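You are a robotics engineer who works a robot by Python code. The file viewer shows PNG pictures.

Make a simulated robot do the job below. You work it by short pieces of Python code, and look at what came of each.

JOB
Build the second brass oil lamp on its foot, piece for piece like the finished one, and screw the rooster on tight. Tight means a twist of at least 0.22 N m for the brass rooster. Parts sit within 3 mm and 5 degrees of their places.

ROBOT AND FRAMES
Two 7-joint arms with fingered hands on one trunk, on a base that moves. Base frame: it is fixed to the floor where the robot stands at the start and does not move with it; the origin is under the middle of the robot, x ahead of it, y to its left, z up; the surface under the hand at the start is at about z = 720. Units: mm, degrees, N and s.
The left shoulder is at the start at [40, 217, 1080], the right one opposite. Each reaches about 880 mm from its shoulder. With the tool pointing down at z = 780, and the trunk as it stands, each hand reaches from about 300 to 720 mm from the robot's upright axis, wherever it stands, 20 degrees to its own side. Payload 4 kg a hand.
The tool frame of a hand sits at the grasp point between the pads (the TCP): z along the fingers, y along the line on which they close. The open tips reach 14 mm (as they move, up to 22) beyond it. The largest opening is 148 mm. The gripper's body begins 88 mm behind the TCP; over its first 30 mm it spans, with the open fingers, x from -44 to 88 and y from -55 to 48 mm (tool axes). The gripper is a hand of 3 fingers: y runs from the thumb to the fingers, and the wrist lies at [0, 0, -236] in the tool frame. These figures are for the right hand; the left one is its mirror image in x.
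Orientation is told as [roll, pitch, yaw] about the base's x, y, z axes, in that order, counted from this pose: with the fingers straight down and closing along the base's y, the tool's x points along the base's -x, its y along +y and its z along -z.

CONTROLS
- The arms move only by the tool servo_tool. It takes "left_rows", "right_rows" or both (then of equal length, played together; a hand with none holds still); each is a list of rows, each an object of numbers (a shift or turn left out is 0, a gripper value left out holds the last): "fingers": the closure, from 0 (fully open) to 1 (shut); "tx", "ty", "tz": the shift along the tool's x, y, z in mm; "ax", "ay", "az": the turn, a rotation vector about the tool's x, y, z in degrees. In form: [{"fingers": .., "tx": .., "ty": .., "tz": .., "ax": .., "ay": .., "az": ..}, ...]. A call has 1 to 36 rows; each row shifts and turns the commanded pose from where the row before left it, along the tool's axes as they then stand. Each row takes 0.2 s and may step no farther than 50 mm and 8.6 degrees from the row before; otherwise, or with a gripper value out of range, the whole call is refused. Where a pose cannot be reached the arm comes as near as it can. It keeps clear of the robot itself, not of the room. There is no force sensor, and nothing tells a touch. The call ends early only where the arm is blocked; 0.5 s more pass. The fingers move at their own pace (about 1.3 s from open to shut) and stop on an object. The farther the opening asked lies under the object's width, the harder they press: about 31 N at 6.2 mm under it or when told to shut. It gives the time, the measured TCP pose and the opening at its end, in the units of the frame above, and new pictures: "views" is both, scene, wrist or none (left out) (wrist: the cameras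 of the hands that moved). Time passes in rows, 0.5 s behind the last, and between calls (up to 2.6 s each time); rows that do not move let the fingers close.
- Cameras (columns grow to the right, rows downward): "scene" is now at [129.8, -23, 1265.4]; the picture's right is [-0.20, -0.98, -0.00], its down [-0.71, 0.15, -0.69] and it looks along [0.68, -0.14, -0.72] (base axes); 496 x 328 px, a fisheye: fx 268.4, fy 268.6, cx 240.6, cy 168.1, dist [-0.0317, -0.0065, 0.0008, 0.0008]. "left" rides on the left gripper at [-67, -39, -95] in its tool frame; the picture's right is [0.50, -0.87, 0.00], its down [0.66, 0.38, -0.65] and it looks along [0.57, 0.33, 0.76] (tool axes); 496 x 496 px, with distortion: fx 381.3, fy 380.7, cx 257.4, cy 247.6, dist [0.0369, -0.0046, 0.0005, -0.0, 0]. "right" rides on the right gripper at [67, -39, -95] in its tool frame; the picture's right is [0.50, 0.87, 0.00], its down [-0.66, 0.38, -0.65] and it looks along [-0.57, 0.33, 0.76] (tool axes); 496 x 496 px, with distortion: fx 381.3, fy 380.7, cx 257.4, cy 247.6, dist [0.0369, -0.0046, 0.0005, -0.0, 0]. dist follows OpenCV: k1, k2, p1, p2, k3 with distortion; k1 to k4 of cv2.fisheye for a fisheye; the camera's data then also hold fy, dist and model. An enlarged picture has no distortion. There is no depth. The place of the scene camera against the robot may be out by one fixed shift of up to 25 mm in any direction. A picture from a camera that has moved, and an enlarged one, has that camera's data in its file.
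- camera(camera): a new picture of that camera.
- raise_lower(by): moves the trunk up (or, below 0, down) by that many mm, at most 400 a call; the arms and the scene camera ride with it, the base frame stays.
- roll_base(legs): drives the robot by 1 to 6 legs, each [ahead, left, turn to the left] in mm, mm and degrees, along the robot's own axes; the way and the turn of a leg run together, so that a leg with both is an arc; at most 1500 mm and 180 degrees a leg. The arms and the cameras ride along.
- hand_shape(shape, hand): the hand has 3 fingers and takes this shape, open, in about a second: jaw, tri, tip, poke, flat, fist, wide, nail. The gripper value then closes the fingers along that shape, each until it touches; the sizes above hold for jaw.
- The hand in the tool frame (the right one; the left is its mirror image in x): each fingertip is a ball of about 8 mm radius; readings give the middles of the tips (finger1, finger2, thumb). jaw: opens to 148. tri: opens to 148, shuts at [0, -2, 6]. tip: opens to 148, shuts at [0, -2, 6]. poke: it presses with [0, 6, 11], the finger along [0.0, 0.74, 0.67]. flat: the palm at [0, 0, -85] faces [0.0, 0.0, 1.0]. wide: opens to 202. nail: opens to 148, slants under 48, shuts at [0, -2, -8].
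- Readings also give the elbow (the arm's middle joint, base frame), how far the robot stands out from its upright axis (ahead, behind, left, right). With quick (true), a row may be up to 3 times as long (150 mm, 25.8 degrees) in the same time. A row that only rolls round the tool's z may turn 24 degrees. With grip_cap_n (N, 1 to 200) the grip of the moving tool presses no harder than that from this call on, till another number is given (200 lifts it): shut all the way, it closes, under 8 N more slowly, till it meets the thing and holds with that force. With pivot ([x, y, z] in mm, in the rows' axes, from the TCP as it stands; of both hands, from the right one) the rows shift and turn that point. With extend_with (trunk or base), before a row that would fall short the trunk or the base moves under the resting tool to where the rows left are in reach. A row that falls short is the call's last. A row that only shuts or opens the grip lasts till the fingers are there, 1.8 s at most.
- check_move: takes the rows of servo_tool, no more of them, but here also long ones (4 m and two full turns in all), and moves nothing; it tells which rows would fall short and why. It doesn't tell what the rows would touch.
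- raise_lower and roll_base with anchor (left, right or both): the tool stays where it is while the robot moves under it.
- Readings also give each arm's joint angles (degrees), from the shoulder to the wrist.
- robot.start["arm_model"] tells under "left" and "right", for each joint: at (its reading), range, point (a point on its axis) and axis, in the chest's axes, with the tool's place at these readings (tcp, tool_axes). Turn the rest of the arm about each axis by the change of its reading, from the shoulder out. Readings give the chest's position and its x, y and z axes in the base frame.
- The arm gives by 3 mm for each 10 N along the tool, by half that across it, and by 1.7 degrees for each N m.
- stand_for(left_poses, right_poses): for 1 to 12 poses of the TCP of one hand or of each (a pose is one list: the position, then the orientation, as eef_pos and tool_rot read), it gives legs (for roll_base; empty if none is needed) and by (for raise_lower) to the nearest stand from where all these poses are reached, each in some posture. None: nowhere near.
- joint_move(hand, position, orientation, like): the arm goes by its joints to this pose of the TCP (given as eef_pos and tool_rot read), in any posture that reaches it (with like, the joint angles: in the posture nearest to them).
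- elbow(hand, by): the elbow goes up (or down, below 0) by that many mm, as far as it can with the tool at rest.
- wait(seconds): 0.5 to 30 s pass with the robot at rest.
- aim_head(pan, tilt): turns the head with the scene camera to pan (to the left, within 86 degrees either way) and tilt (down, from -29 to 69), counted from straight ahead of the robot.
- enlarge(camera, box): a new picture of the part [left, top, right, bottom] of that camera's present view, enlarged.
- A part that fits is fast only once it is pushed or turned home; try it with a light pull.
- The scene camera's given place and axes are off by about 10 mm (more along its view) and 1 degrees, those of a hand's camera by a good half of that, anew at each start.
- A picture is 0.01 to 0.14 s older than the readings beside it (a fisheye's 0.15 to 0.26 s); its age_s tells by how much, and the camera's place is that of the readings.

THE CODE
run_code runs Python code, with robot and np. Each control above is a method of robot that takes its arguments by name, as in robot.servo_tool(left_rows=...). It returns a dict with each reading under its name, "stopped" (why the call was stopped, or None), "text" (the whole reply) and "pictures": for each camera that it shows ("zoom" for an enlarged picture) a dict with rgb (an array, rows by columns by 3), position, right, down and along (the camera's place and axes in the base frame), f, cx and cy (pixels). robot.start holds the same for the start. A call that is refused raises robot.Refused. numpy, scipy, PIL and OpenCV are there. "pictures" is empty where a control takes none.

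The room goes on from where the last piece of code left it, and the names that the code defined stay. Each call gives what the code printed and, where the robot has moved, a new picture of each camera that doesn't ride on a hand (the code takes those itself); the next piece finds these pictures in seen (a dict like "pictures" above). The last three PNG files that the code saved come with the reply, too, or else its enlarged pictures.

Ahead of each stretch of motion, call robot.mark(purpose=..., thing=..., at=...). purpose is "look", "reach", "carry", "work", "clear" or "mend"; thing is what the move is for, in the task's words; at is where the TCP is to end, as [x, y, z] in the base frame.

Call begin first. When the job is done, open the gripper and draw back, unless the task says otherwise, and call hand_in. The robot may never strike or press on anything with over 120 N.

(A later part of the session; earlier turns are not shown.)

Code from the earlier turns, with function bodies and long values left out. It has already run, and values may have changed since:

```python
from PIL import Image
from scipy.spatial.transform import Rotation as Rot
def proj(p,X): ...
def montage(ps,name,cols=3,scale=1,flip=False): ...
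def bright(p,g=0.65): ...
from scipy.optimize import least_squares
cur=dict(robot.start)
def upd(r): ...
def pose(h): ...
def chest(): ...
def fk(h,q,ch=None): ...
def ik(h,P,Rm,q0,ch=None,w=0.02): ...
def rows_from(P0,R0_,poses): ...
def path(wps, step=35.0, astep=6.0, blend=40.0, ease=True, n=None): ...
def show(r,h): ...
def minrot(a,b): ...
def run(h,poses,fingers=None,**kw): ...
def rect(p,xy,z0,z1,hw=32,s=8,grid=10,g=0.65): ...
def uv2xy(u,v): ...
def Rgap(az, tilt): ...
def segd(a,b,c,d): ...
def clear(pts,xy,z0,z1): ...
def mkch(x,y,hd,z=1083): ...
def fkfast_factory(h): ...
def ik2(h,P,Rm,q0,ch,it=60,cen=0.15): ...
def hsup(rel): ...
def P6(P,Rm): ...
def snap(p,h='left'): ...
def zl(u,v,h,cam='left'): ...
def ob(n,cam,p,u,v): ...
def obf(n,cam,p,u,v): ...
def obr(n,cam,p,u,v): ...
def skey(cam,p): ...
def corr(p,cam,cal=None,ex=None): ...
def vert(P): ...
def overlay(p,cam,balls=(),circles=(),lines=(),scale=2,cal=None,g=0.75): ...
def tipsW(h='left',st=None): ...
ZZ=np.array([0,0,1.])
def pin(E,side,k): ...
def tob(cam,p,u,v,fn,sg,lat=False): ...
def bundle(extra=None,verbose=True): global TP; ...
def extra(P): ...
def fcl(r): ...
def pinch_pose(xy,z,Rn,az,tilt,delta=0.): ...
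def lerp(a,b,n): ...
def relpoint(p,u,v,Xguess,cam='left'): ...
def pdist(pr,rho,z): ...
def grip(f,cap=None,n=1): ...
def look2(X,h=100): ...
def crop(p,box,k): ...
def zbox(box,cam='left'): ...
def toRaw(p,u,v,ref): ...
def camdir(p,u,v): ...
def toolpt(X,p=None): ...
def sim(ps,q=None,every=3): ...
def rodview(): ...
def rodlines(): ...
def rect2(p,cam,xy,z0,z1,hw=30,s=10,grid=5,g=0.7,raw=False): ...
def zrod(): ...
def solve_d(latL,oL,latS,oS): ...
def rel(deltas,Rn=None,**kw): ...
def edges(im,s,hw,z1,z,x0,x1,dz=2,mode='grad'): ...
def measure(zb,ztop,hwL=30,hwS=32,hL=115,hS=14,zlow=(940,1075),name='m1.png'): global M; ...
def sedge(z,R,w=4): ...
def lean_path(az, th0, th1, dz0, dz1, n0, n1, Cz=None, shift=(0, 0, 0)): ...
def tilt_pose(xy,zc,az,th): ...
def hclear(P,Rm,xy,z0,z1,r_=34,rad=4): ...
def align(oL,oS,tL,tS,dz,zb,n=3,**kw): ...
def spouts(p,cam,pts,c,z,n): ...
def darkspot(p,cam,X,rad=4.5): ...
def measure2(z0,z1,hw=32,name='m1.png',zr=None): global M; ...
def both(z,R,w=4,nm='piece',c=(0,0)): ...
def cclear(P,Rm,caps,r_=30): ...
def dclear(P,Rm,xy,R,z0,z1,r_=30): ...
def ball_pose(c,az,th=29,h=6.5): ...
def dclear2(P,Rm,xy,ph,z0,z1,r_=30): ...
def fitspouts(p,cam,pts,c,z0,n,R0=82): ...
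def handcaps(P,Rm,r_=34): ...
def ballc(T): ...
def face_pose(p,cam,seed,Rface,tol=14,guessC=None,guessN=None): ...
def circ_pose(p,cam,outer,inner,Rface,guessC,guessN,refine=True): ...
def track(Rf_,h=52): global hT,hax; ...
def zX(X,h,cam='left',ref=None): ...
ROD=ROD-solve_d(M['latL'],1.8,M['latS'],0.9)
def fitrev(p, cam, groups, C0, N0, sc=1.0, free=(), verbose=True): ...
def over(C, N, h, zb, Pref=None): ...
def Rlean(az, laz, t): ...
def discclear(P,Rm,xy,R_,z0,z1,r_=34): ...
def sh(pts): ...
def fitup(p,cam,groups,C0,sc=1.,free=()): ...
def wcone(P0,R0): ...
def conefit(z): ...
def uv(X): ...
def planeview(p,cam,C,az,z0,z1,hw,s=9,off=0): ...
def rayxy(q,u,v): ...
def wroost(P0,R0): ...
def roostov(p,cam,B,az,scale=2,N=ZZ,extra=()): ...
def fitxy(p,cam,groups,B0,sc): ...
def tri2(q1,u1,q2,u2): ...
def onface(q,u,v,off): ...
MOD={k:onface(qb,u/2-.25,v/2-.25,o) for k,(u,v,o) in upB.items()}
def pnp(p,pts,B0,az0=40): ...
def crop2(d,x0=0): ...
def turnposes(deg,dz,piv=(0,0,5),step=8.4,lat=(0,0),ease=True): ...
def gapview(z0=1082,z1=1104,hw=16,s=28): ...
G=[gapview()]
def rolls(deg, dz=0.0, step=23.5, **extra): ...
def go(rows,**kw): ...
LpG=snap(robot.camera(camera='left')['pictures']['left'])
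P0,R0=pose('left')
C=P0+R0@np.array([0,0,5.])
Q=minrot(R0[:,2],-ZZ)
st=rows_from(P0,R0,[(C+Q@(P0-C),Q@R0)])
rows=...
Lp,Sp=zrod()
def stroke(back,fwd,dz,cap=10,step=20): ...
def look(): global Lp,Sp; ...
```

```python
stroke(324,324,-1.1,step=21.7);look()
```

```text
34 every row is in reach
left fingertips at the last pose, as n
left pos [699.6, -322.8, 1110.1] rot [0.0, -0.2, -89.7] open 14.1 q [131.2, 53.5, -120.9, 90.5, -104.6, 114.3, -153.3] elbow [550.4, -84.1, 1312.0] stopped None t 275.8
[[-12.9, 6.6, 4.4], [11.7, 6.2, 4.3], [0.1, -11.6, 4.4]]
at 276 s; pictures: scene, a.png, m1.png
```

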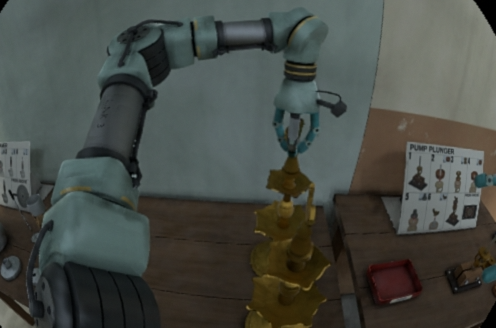

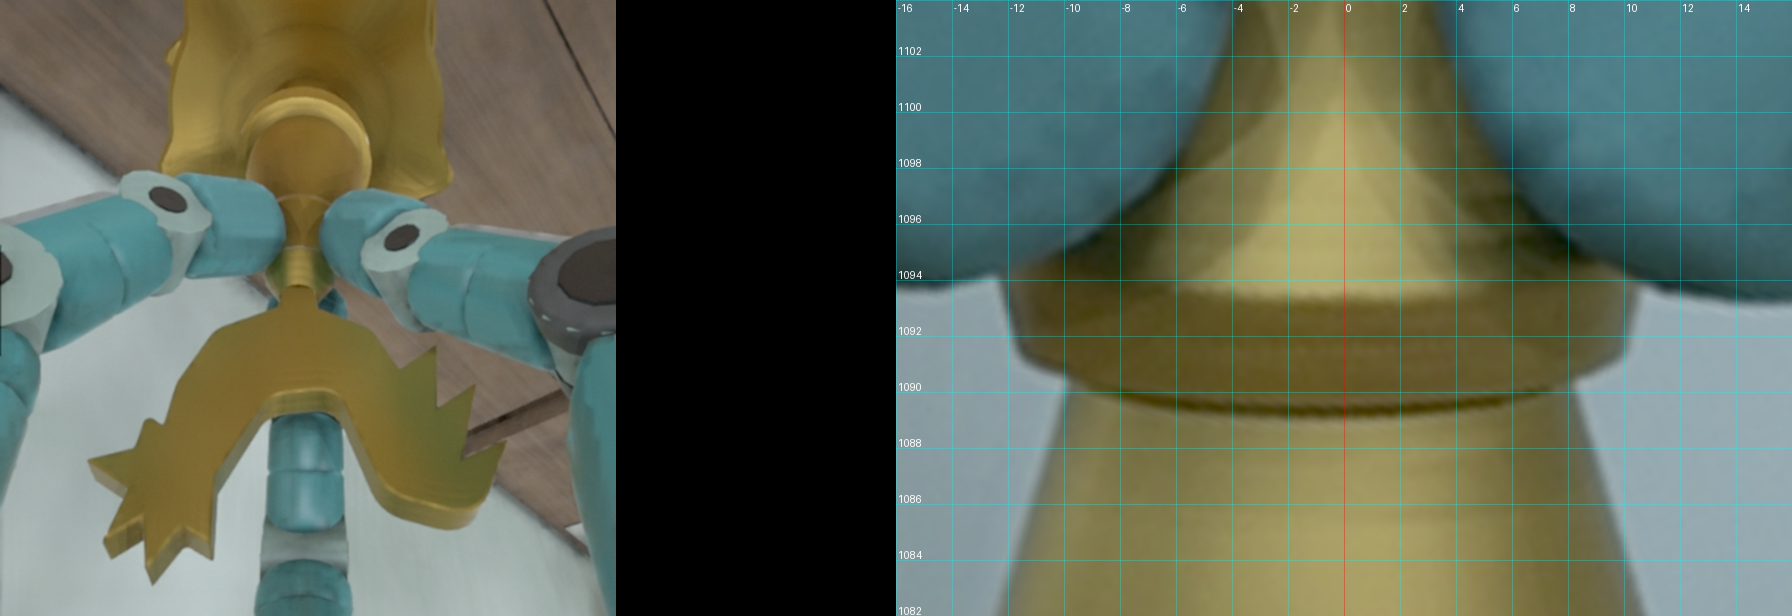

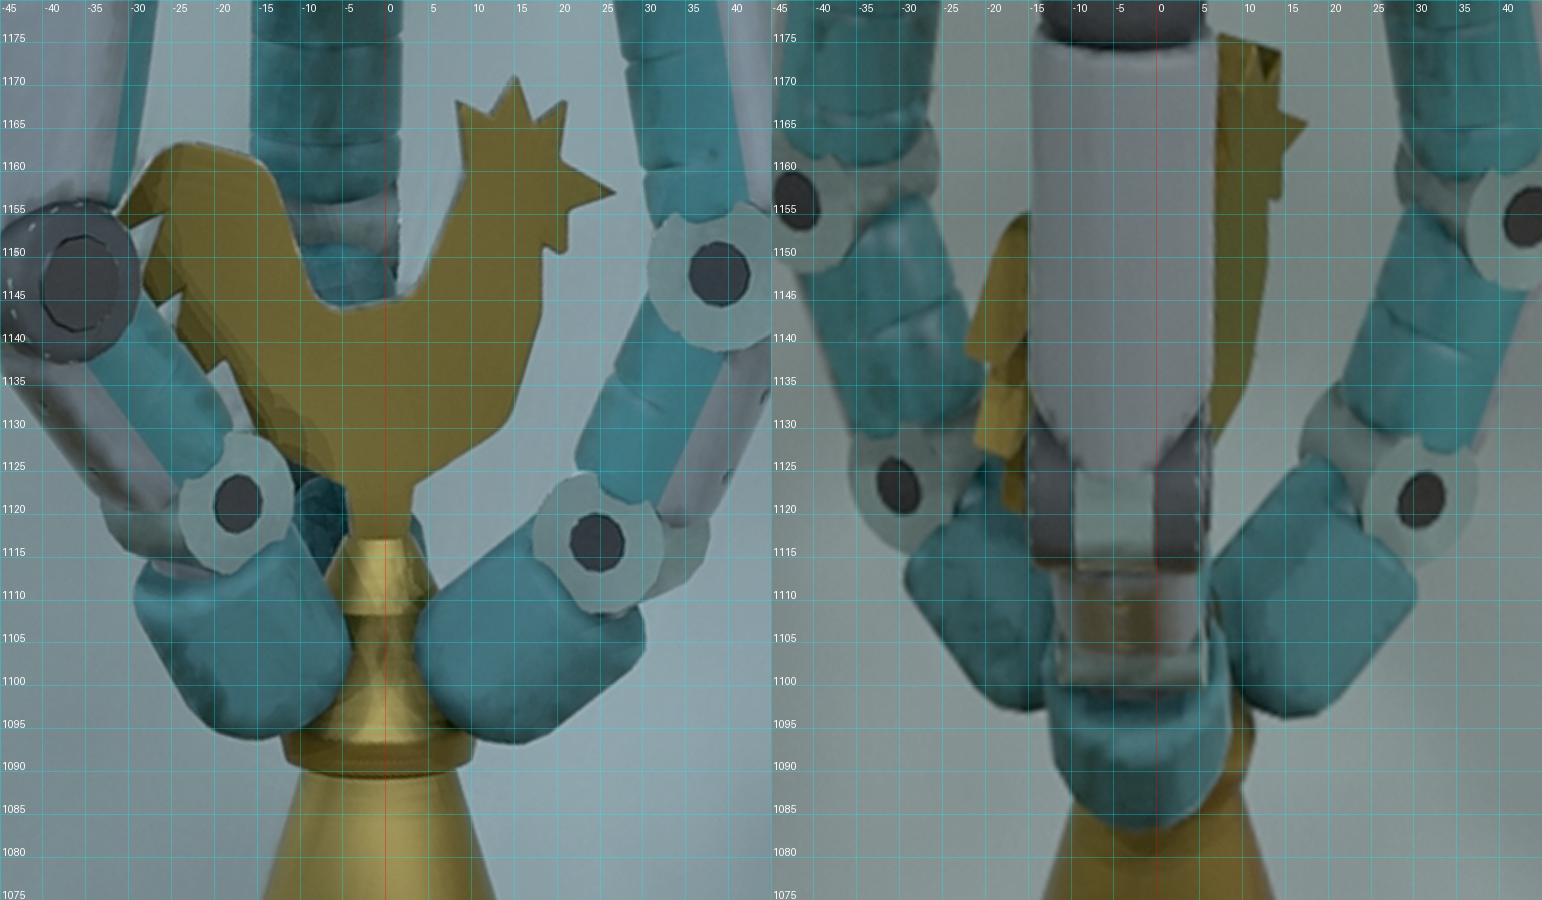

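```python
print(cur["left joints allow a turn about the tool's z of"])
for a in (12,18,24):
    print(a,robot.check_move(left_rows=[dict(az=a/2)]*2)['text'][:400])
# rooster azimuth from the hand camera (head left, near face is the other one now)
LpH=Lp
Image.fromarray(bright(Lp,0.7)[130:496,50:430]).resize((1520,1464),Image.LANCZOS).save('a.png')
```

```text
[20.0, -350.0]
12 every row is in reach
left fingertips at the last pose, as now bent (base frame): [[704.0, -336.0, 1105.0], [710.0, -312.0, 1105.0], [689.0, -320.0, 1105.0]]
18 every row is in reach
left fingertips at the last pose, as now bent (base frame): [[703.0, -337.0, 1105.0], [711.0, -313.0, 1105.0], [689.0, -319.0, 1105.0]]
24 left hand would fall short: row 2 (row 2: joint 3, 7 at its end (1 is at the shoulder); short by 2.0 mm and 3.0 degrees; another posture of the arm reaches the last pose; with extend_with the robot looks for a place from which the rows are in reach)
left fingertips at the last pose, as now bent (base frame): [[701.0, -337.0, 1105.0], [712.0, -314.0, 1105.0], [689.0, -317.0, 1105.0]]
at 276 s; pictures: scene, a.png
```

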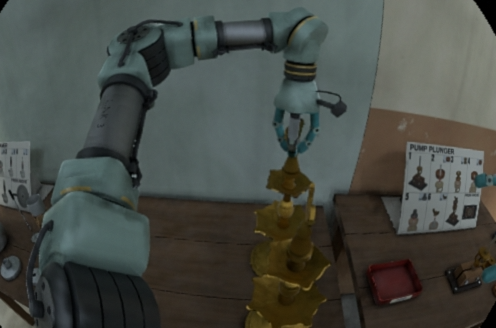

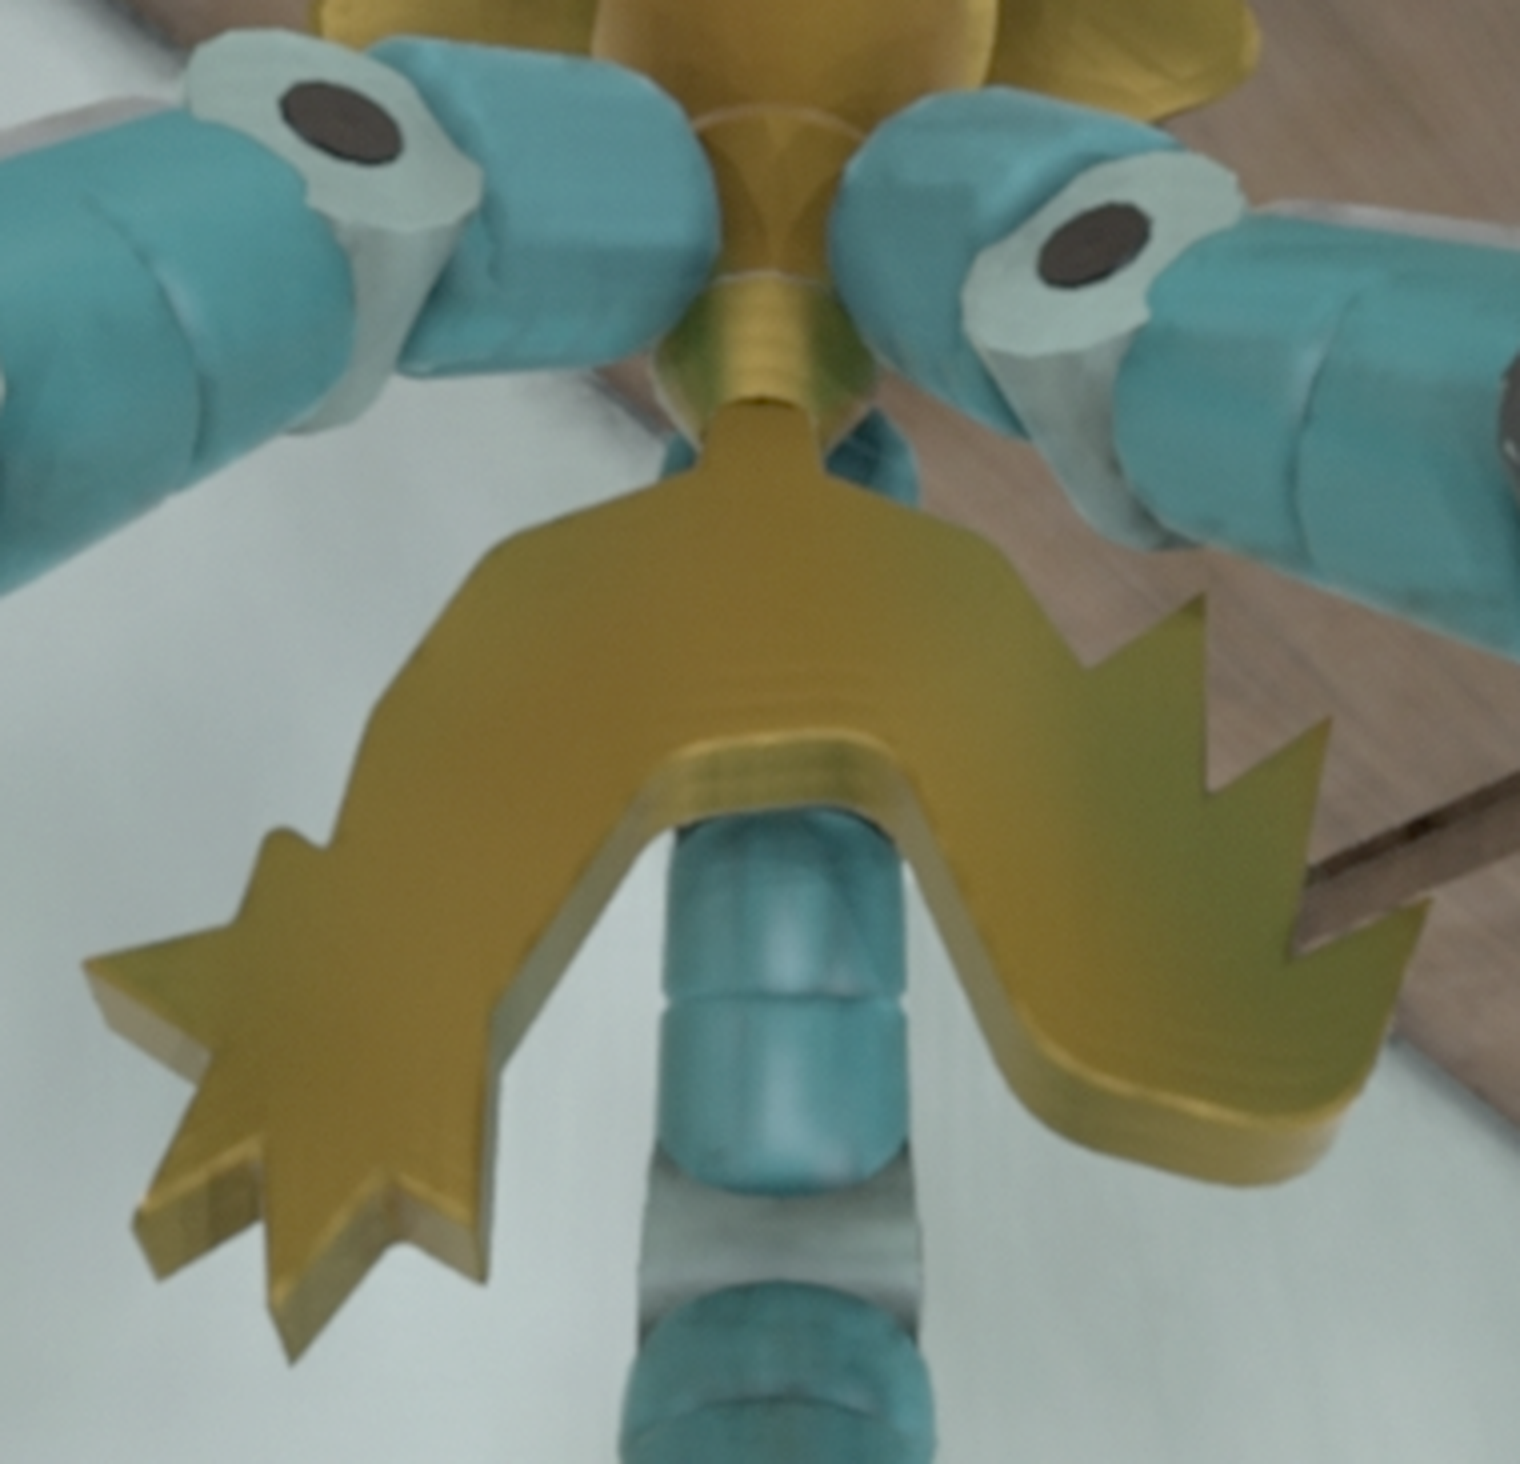

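```python
def pnpv(p,pts,az0,flip,B0=None):
    q=corr(p,'left');ks=list(pts);X=np.array([MOD[k] for k in ks])*[1,-1 if flip else 1,1];U_=np.array([pts[k] for k in ks],float)
    def f(x): return (proj(q,x[:3]+Rot.from_euler('z',x[3],degrees=True).apply(X))-U_).ravel()
    s=least_squares(f,np.r_[np.r_[ROD,1090] if B0 is None else B0,az0]);print('B',s.x[:3],'az %.1f'%(s.x[3]%360),'rms %.2f'%np.sqrt((s.fun**2).mean()),'tool',toolpt(s.x[:3],p));return s.x[:3],s.x[3]%360
def crop4(d): return {k:((u+.5)/4-.5+50,(v+.5)/4-.5+130) for k,(u,v) in d.items()}
Bq,AZ=pnpv(LpH,crop4({'t1':(1204,590),'n1':(1088,671),'t2':(1332,714),'n2':(1210,796),'t3':(1432,897),'n3':(1293,960),'beak':(82,962),'comb':(292,1366),'comb2':(160,1282),'nkL':(826,472),'nkR':(700,468)}),323,True)
def roostcaps(az,zb=1091.):
    e=np.array([np.cos(np.radians(az)),np.sin(np.radians(az)),0]);B=np.r_[ROD,zb]
    o=[(4.5,34),(15,40),(19,53),(21,60),(27,68),(22,78),(16,81),(9,78),(8,69),(3,55),(-6,54),(-12,68),(-22,73),(-32.6,61),(-30.7,50),(-25.8,42),(-15,40),(-4.5,34)]
    return [(B+e*a+ZZ*b,B+e*c+ZZ*d,3) for (a,b),(c,d) in zip(o,o[1:])]+[(B+ZZ*5,B+ZZ*12,10),(B+ZZ*12,B+ZZ*22,8)]
P0,R0=pose('left');yaw0=cur['left_tool_rot'][2];back=((AZ-180)-yaw0)%360;print(yaw0,back)
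ty_=np.array([np.cos(np.radians(AZ-90)),np.sin(np.radians(AZ-90)),0])
def regrip_poses(back,rise=30,off=4.5):
    n=12;w=np.ones(n);w[[0,-1]]=0.5;fr=np.cumsum(w)/w.sum();ps=[]
    for f in fr: ps.append((P0.copy(),Rot.from_euler('z',back*f,degrees=True).as_matrix()@R0))
    Rn=ps[-1][1]
    for f in (0.3,0.75,1): ps.append((P0+ty_*off*f+ZZ*rise*f,Rn))
    return ps
ps=regrip_poses(back)
print([round(cclear(P,Rm,roostcaps(AZ),35.5),1) for P,Rm in ps])
print([round(cclear(P,Rm,roostcaps(AZ),40),1) for P,Rm in ps])
```

```text
B [ 700.9 -322.9 1091.9] az 325.8 rms 1.42 tool [-0.1  1.3 18.2]
-89.7 235.50053109966098
[np.float64(14.8), np.float64(14.6), np.float64(14.7), np.float64(11.1), np.float64(11.3), np.float64(14.9), np.float64(14.7), np.float64(14.7), np.float64(14.5), np.float64(9.9), np.float64(13.4), np.float64(14.9), np.float64(14.1), np.float64(9.8), np.float64(9.8)]
[np.float64(17.4), np.float64(15.9), np.float64(19.2), np.float64(14.5), np.float64(14.8), np.float64(19.4), np.float64(16.1), np.float64(17.3), np.float64(17.8), np.float64(13.4), np.float64(16.8), np.float64(19.4), np.float64(17.2), np.float64(13.1), np.float64(12.8)]
at 276 s; pictures: none, as the robot has not moved
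```

```python
rows=[dict(fingers=fcl(32))]+rolls(back)+[dict(ty=1.4,tz=-9),dict(ty=2.0,tz=-13),dict(ty=1.1,tz=-7,fingers=fcl(25))]
print(robot.check_move(left_rows=rows)['text'][:200])
robot.mark(purpose='work',thing='brass rooster',at=[ROD[0]+4.5*ty_[0],ROD[1]+4.5*ty_[1],1141])
go(rows,grip_cap_n=10);print(cur['left_fingertips'])
Lp,Sp=zrod()
Image.fromarray(roostov(Lp,'left',Bq,AZ,scale=2.5)).save('a.png')
measure2(1075,1180,hw=45,zr=[])
```

```text
every row is in reach
left fingertips at the last pose, as now bent (base frame): [[683.0, -324.0, 1134.0], [704.0, -338.0, 1134.0], [704.0, -316.0, 1134.0]]
left pos [697.6, -326.2, 1139.2] rot [0.1, 0.1, 145.6] open 38.1 q [122.0, 54.4, -101.2, 87.8, -121.4, 133.5, 73.3] elbow [563.9, -88.2, 1290.4] stopped None t 280.6
[[-20.5, 12.0, 3.8], [18.7, 10.4, 3.9], [0.7, -24.4, 4.3]]
at 281 s; pictures: scene, a.png, m1.png
```

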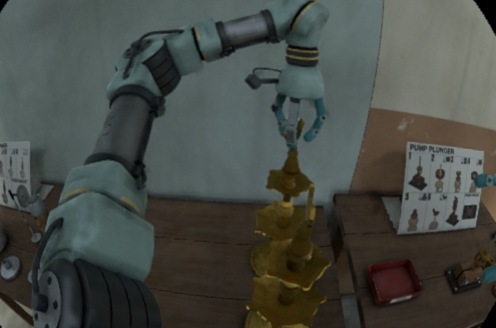

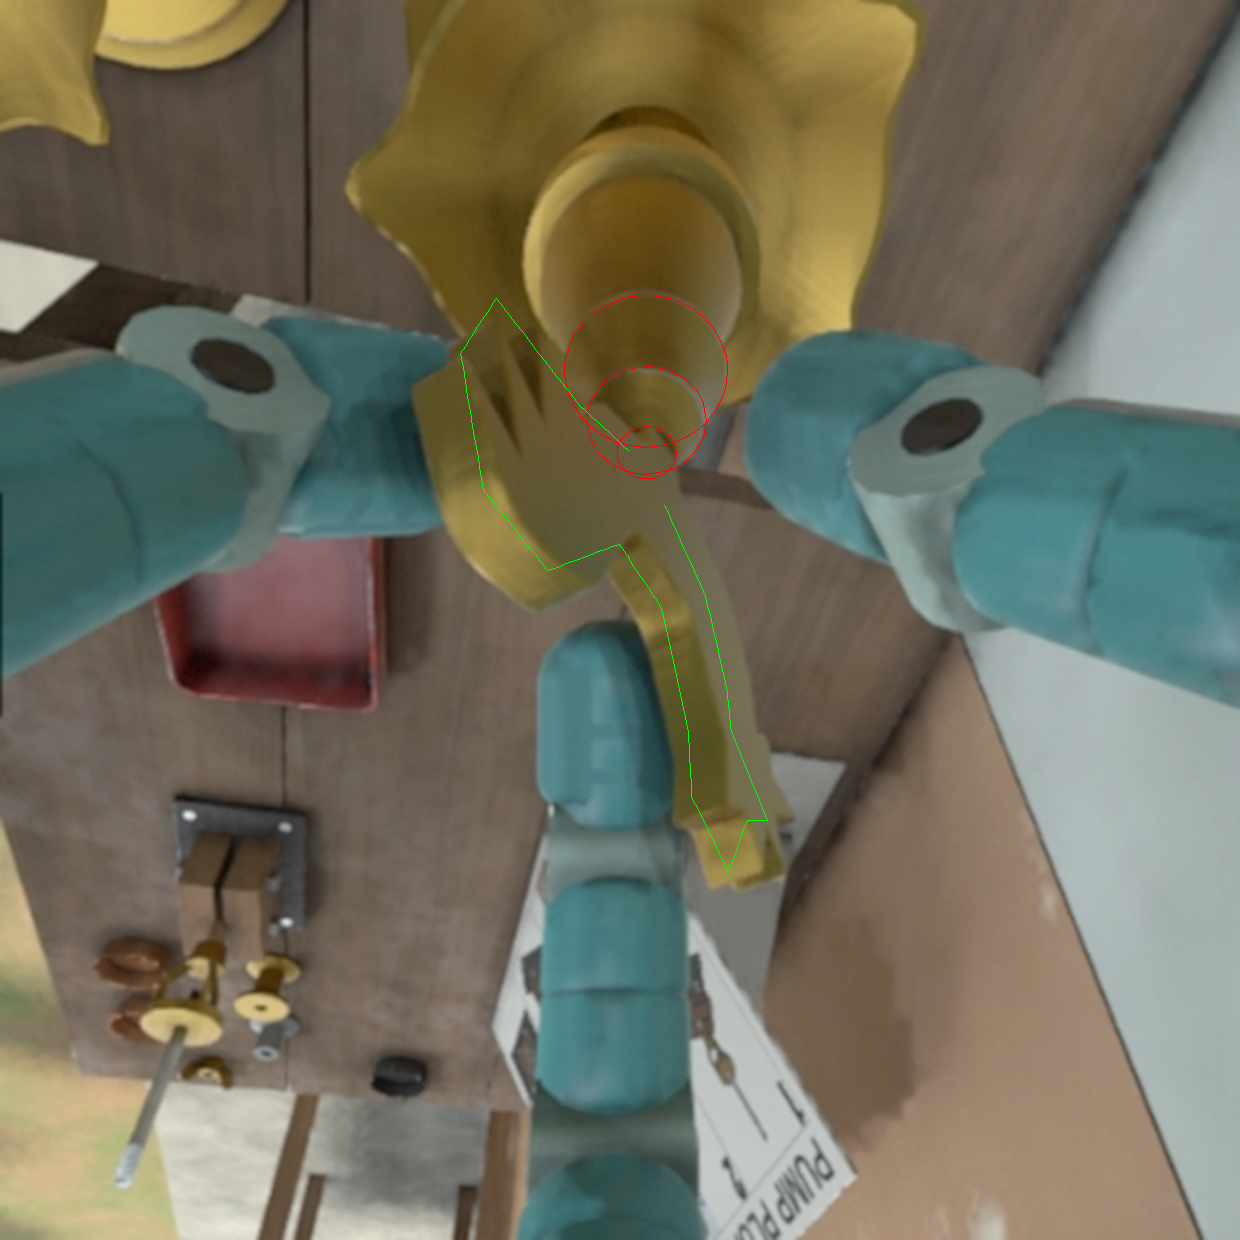

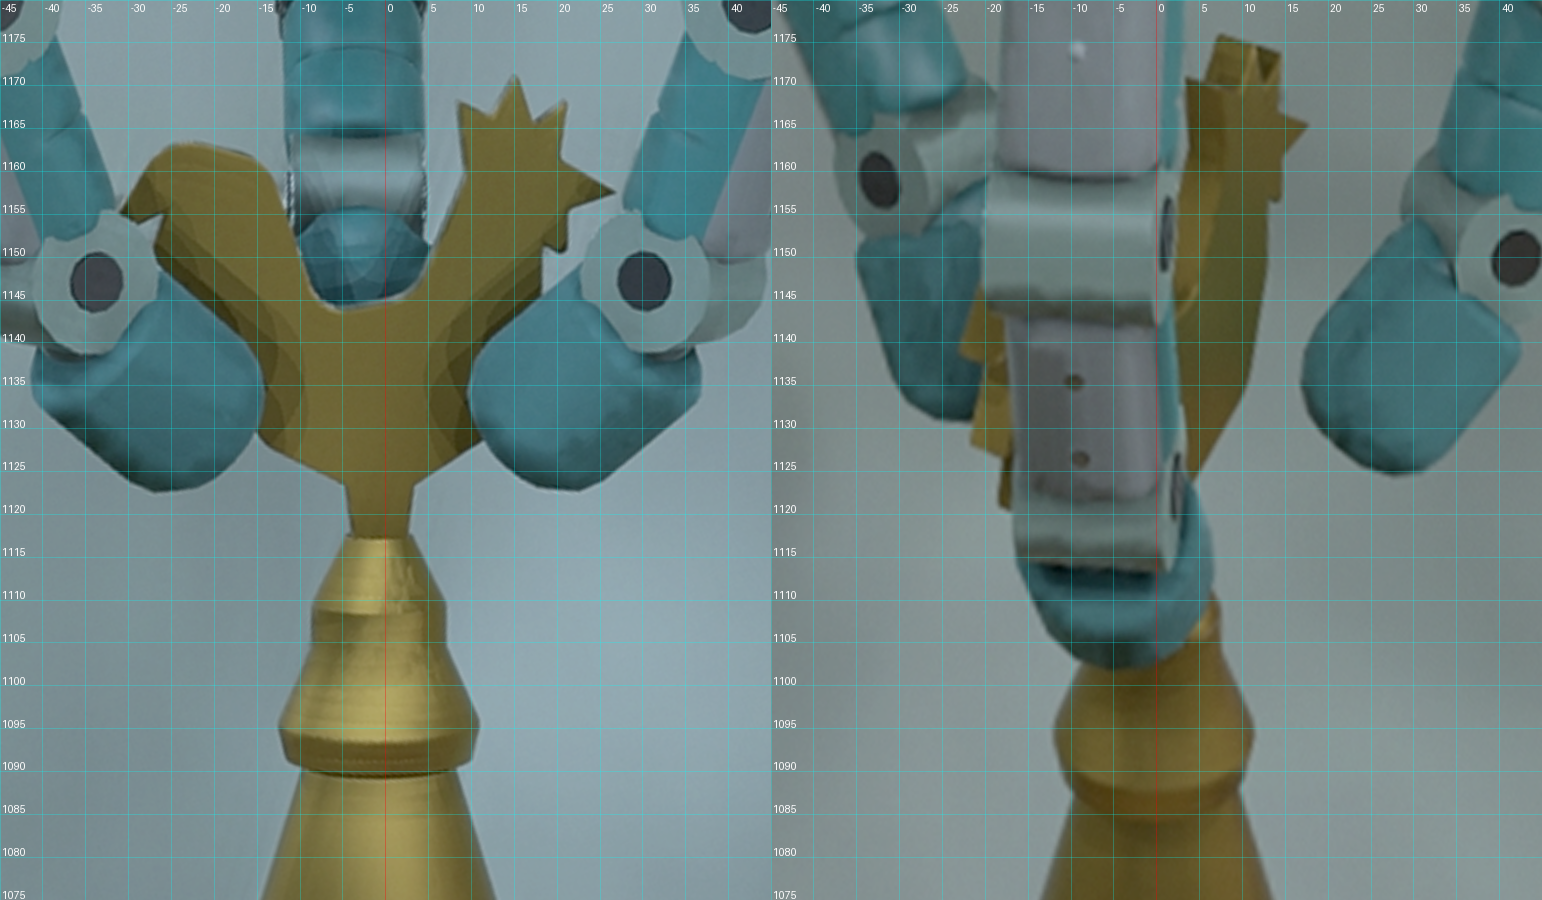

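```python
LpI=Lp
go([dict(tz=-1.5,fingers=fcl(20))]+[dict(fingers=1.0)]*3,grip_cap_n=7);print(cur['left_fingertips'],toolpt(np.r_[Bq[:2],1136]))
Lp,Sp=zrod()
Image.fromarray(roostov(Lp,'left',Bq,AZ,scale=2.5)).save('a.png')
measure2(1075,1180,hw=45,zr=[])
```

```text
left pos [697.8, -324.8, 1139.3] rot [0.0, 0.1, 145.6] open 5.7 q [122.1, 54.3, -101.2, 87.8, -121.4, 133.5, 73.3] elbow [563.9, -88.2, 1290.4] stopped None t 282.6
[[-6.0, 5.7, 6.2], [6.0, 5.2, 5.5], [0.1, -11.6, 6.1]] [ 1.5 -3.3  3.3]
at 283 s; pictures: scene, a.png, m1.png
```

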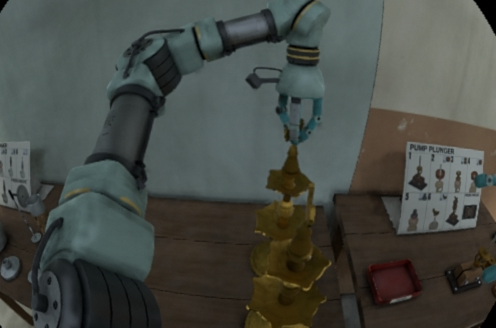

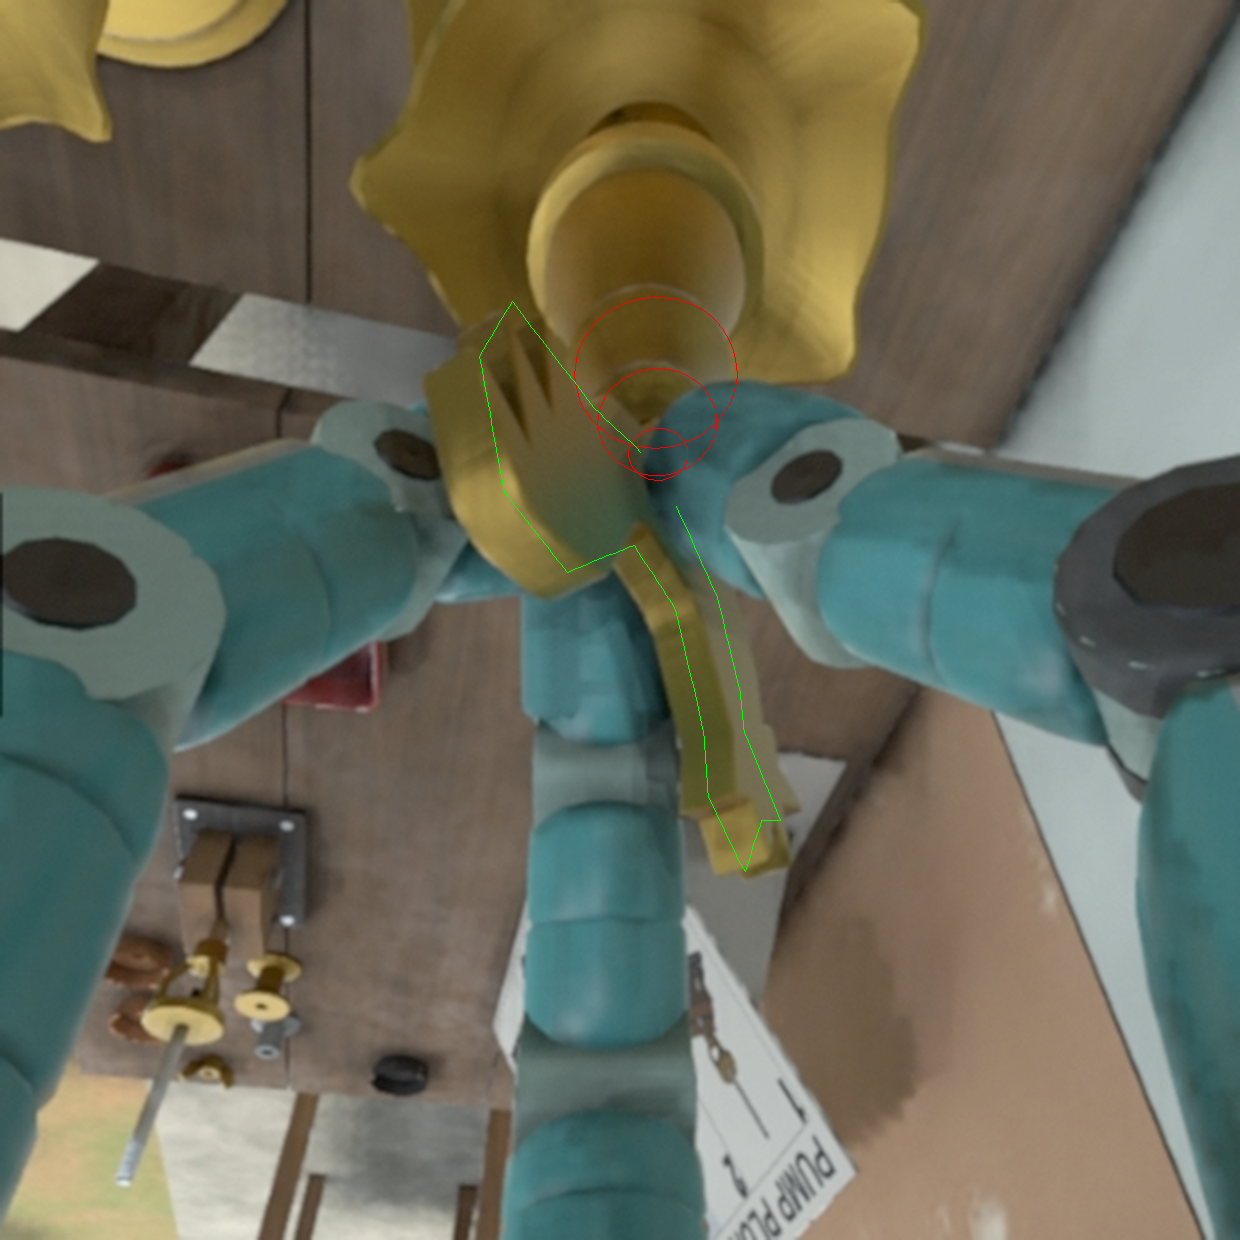

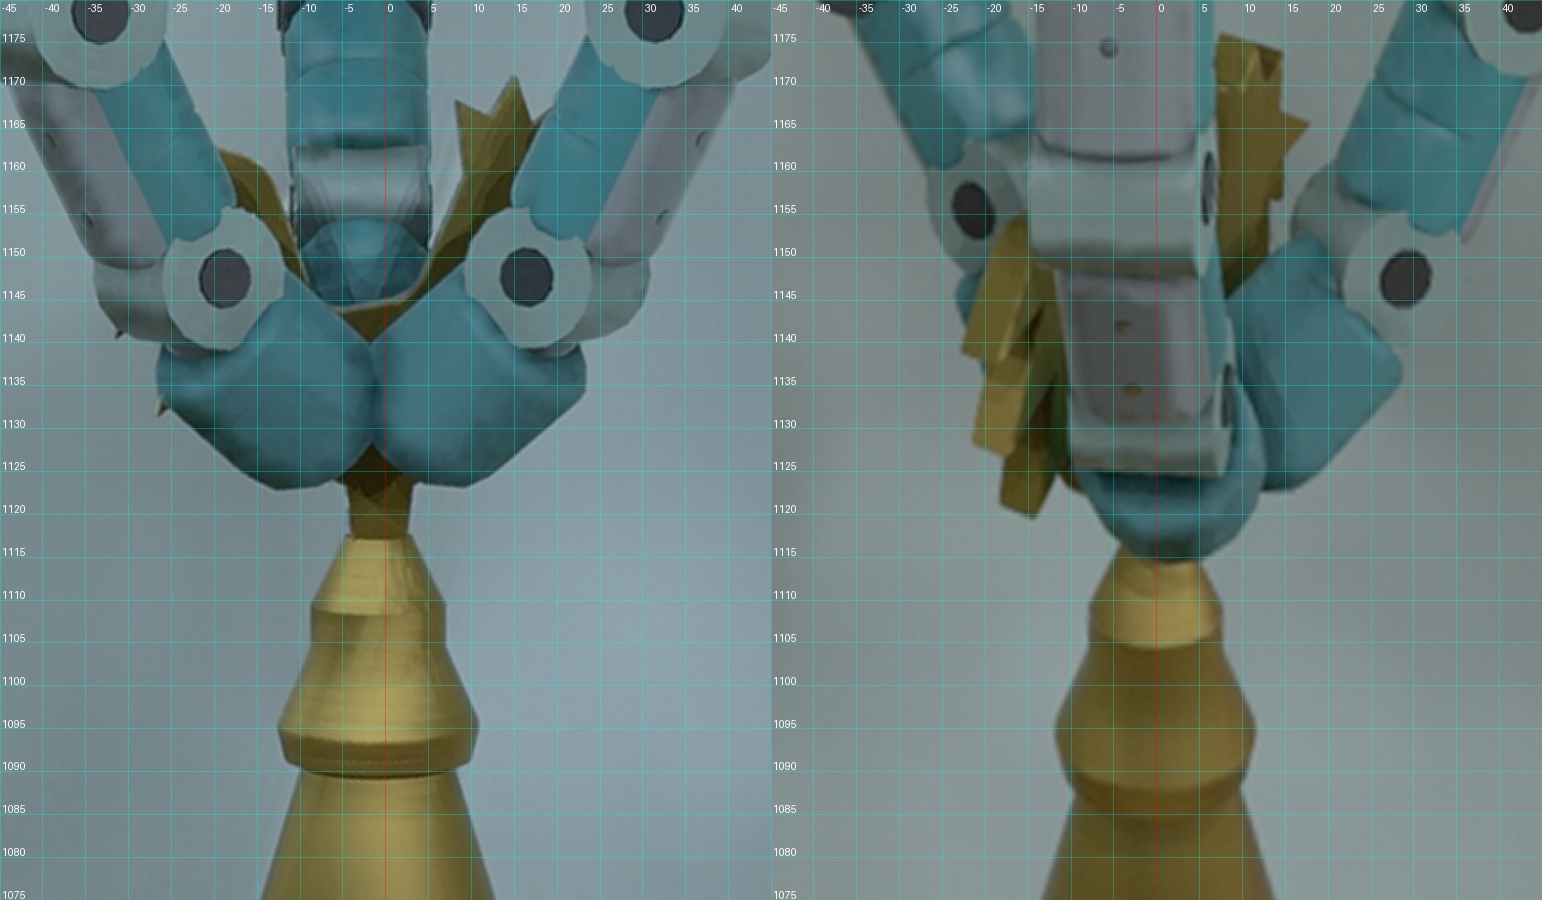

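```python
pv=toolpt(np.r_[Bq[:2],1136],LpI);print(pv)
PIV=[float((pv[0]+1.2)/2),float((pv[1]-4.0)/2),5.];print(PIV)
def dishview():
    Sp=dict(robot.camera(camera='scene')['pictures']['scene'],state=dict(cur));return bright(zX(np.r_[ROD,880],62,'scene',Sp),0.7)
DV=[dishview()]
rows=rolls(-150,-0.5,step=17);print(robot.check_move(left_rows=rows,pivot=PIV)['text'][:200])
go(rows,grip_cap_n=14,pivot=PIV);print(cur['left_fingertips']);look()
```

```text
[ 0.8 -4.6  3.2]
[1.0217372674303964, -4.276775930232748, 5.0]
every row is in reach
left fingertips at the last pose, as now bent (base frame): [[709.0, -313.0, 1134.0], [697.0, -313.0, 1135.0], [701.0, -331.0, 1134.0]]
left pos [703.3, -319.4, 1139.1] rot [-0.1, 0.0, -4.2] open 4.5 q [131.8, 52.6, -117.5, 86.8, -108.3, 121.7, -73.4] elbow [551.2, -89.4, 1318.8] stopped None t 285.2
[[-6.1, 4.4, 5.3], [5.8, 3.9, 5.8], [0.1, -11.6, 6.1]]
at 285 s; pictures: scene, a.png, m1.png
```

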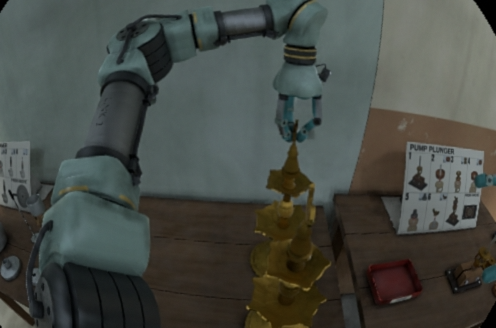

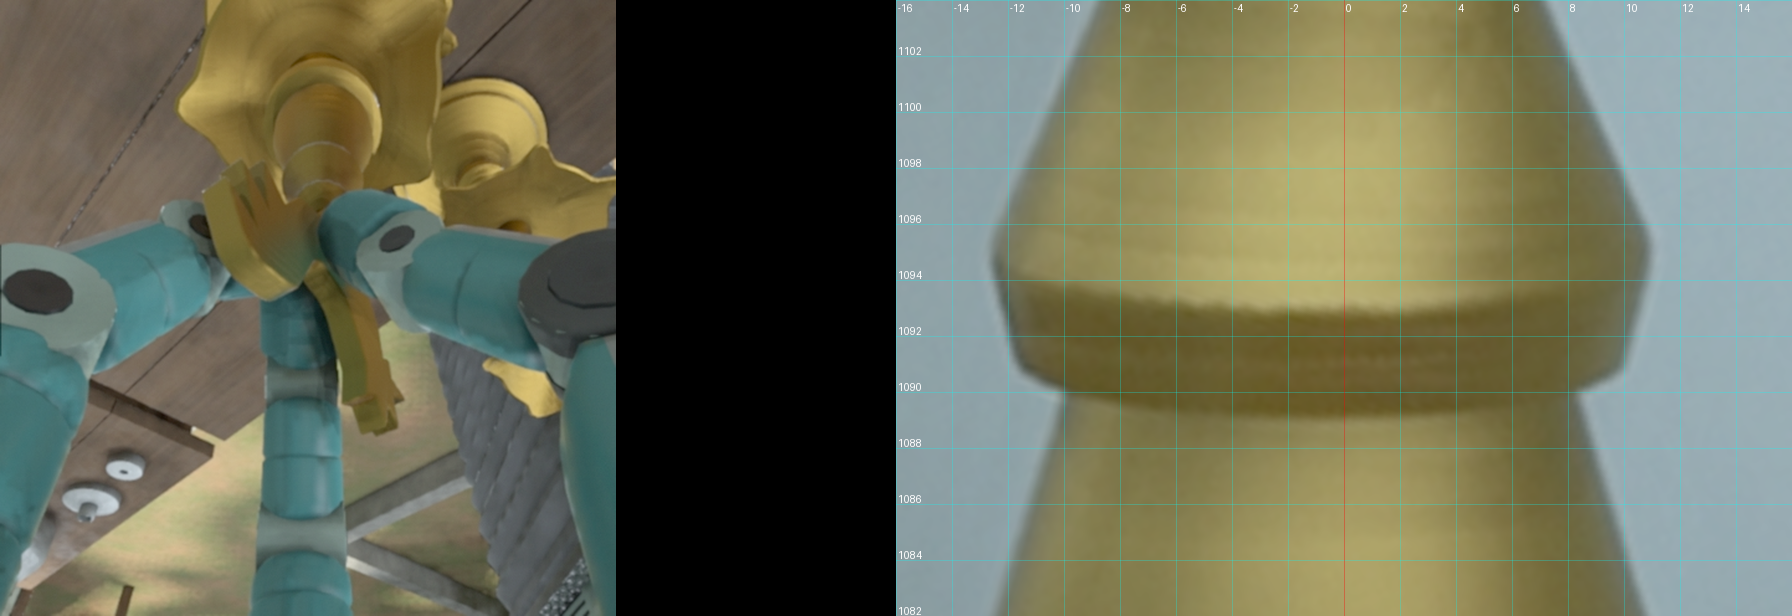

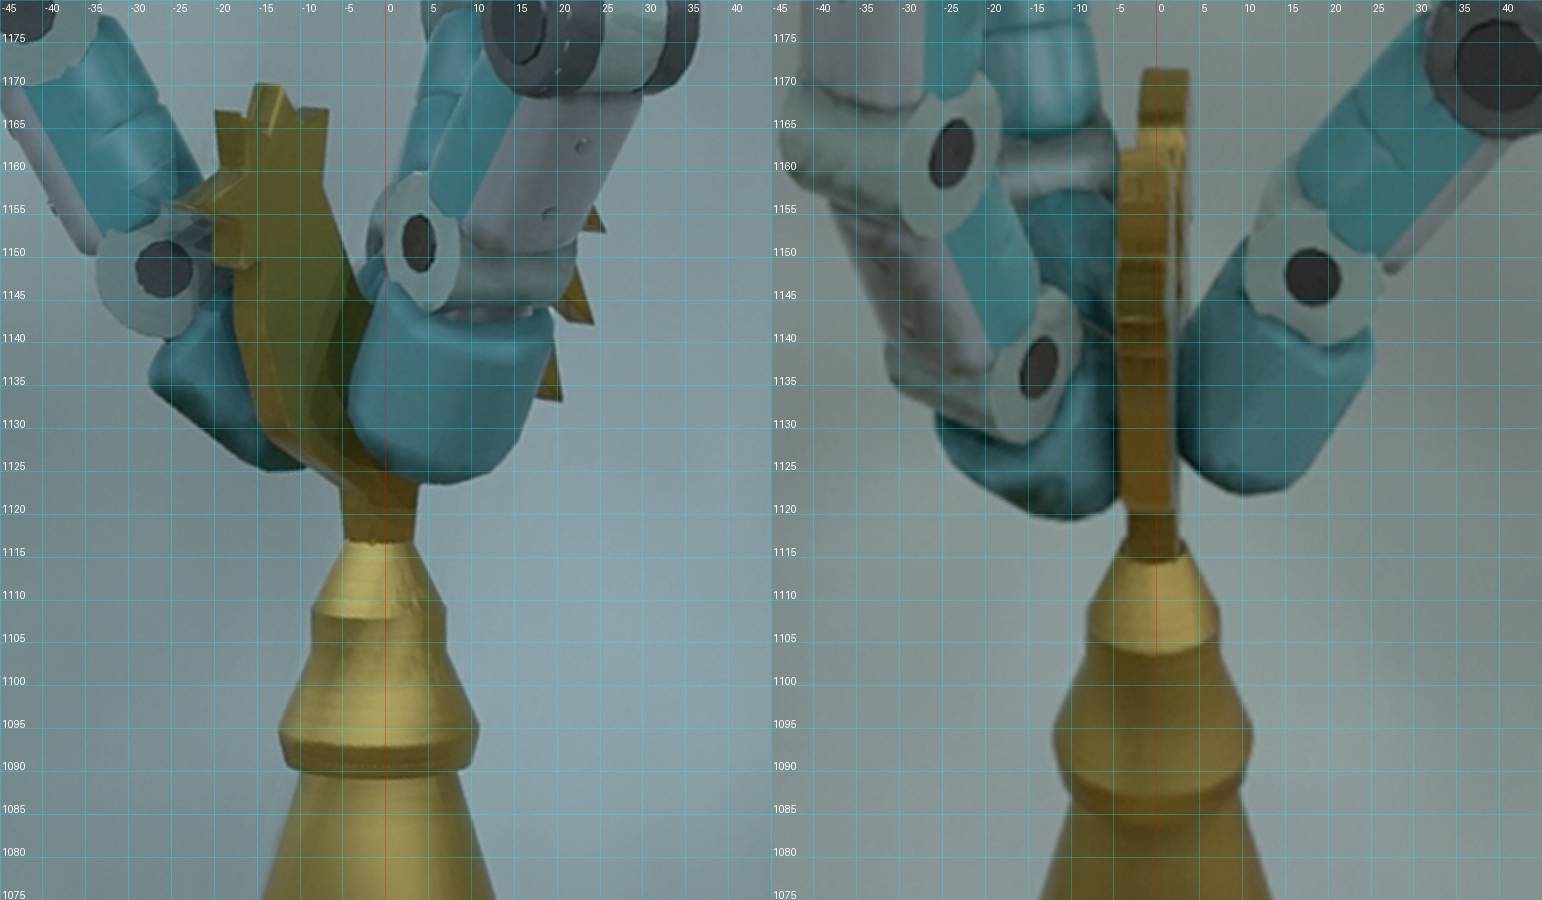

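```python
LOG=[];YC=-4.3
def state(tag):
    Lp,Sp=zrod();d=bright(zX(np.r_[ROD,900],58,'scene',Sp),0.7)
    LOG.append(dict(tag=tag,L=Lp,D=d,yaw=cur['left_tool_rot'][2],yc=YC,tips=cur['left_fingertips'],q=cur['left_joint angles'],P=cur['left_eef_pos']))
    print(tag,'cmd %.1f read %.1f lag %.2f'%(YC,cur['left_tool_rot'][2],(cur['left_tool_rot'][2]-YC+180)%360-180),cur['left_fingertips'],cur['left_opening'])
def showlog(n=2):
    ims=[np.array(Image.fromarray(bright(x['L'],0.7)[0:400,100:400]).resize((600,800),Image.LANCZOS)) for x in LOG[-n:]]+[np.array(Image.fromarray(x['D']).resize((600,600),Image.LANCZOS)) for x in LOG[-n:]]
    montage(ims,'a.png',n)
def twist(deg,step=7.5,pre=0,**kw):
    global YC
    n=int(np.ceil(deg/step));rows=[dict(fingers=1.0)]*pre+[dict(az=deg/n,tz=0.0035*deg/n)]*n
    r=go(rows,pivot=PIV,**kw);YC-=deg;state('%.0f'%YC)
state('start')
twist(30,pre=7,grip_cap_n=200);showlog(2);montage([G[-1],gapview()],'g.png',2)
```

```text
start cmd -4.3 read -4.2 lag 0.10 [[-6.1, 4.4, 5.3], [5.8, 3.9, 5.8], [0.1, -11.6, 6.1]] 4.5
left pos [704.9, -321.2, 1138.9] rot [0.0, 0.0, -34.5] open 5.4 q [132.9, 52.0, -119.8, 86.5, -106.4, 119.9, -103.2] elbow [549.8, -89.4, 1327.7] stopped None t 287.9
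-34 cmd -34.3 read -34.5 lag -0.20 [[-4.9, 5.2, 5.2], [4.8, 4.1, 3.8], [-0.4, -11.2, 4.5]] 5.4
at 288 s; pictures: scene, a.png, g.png
```

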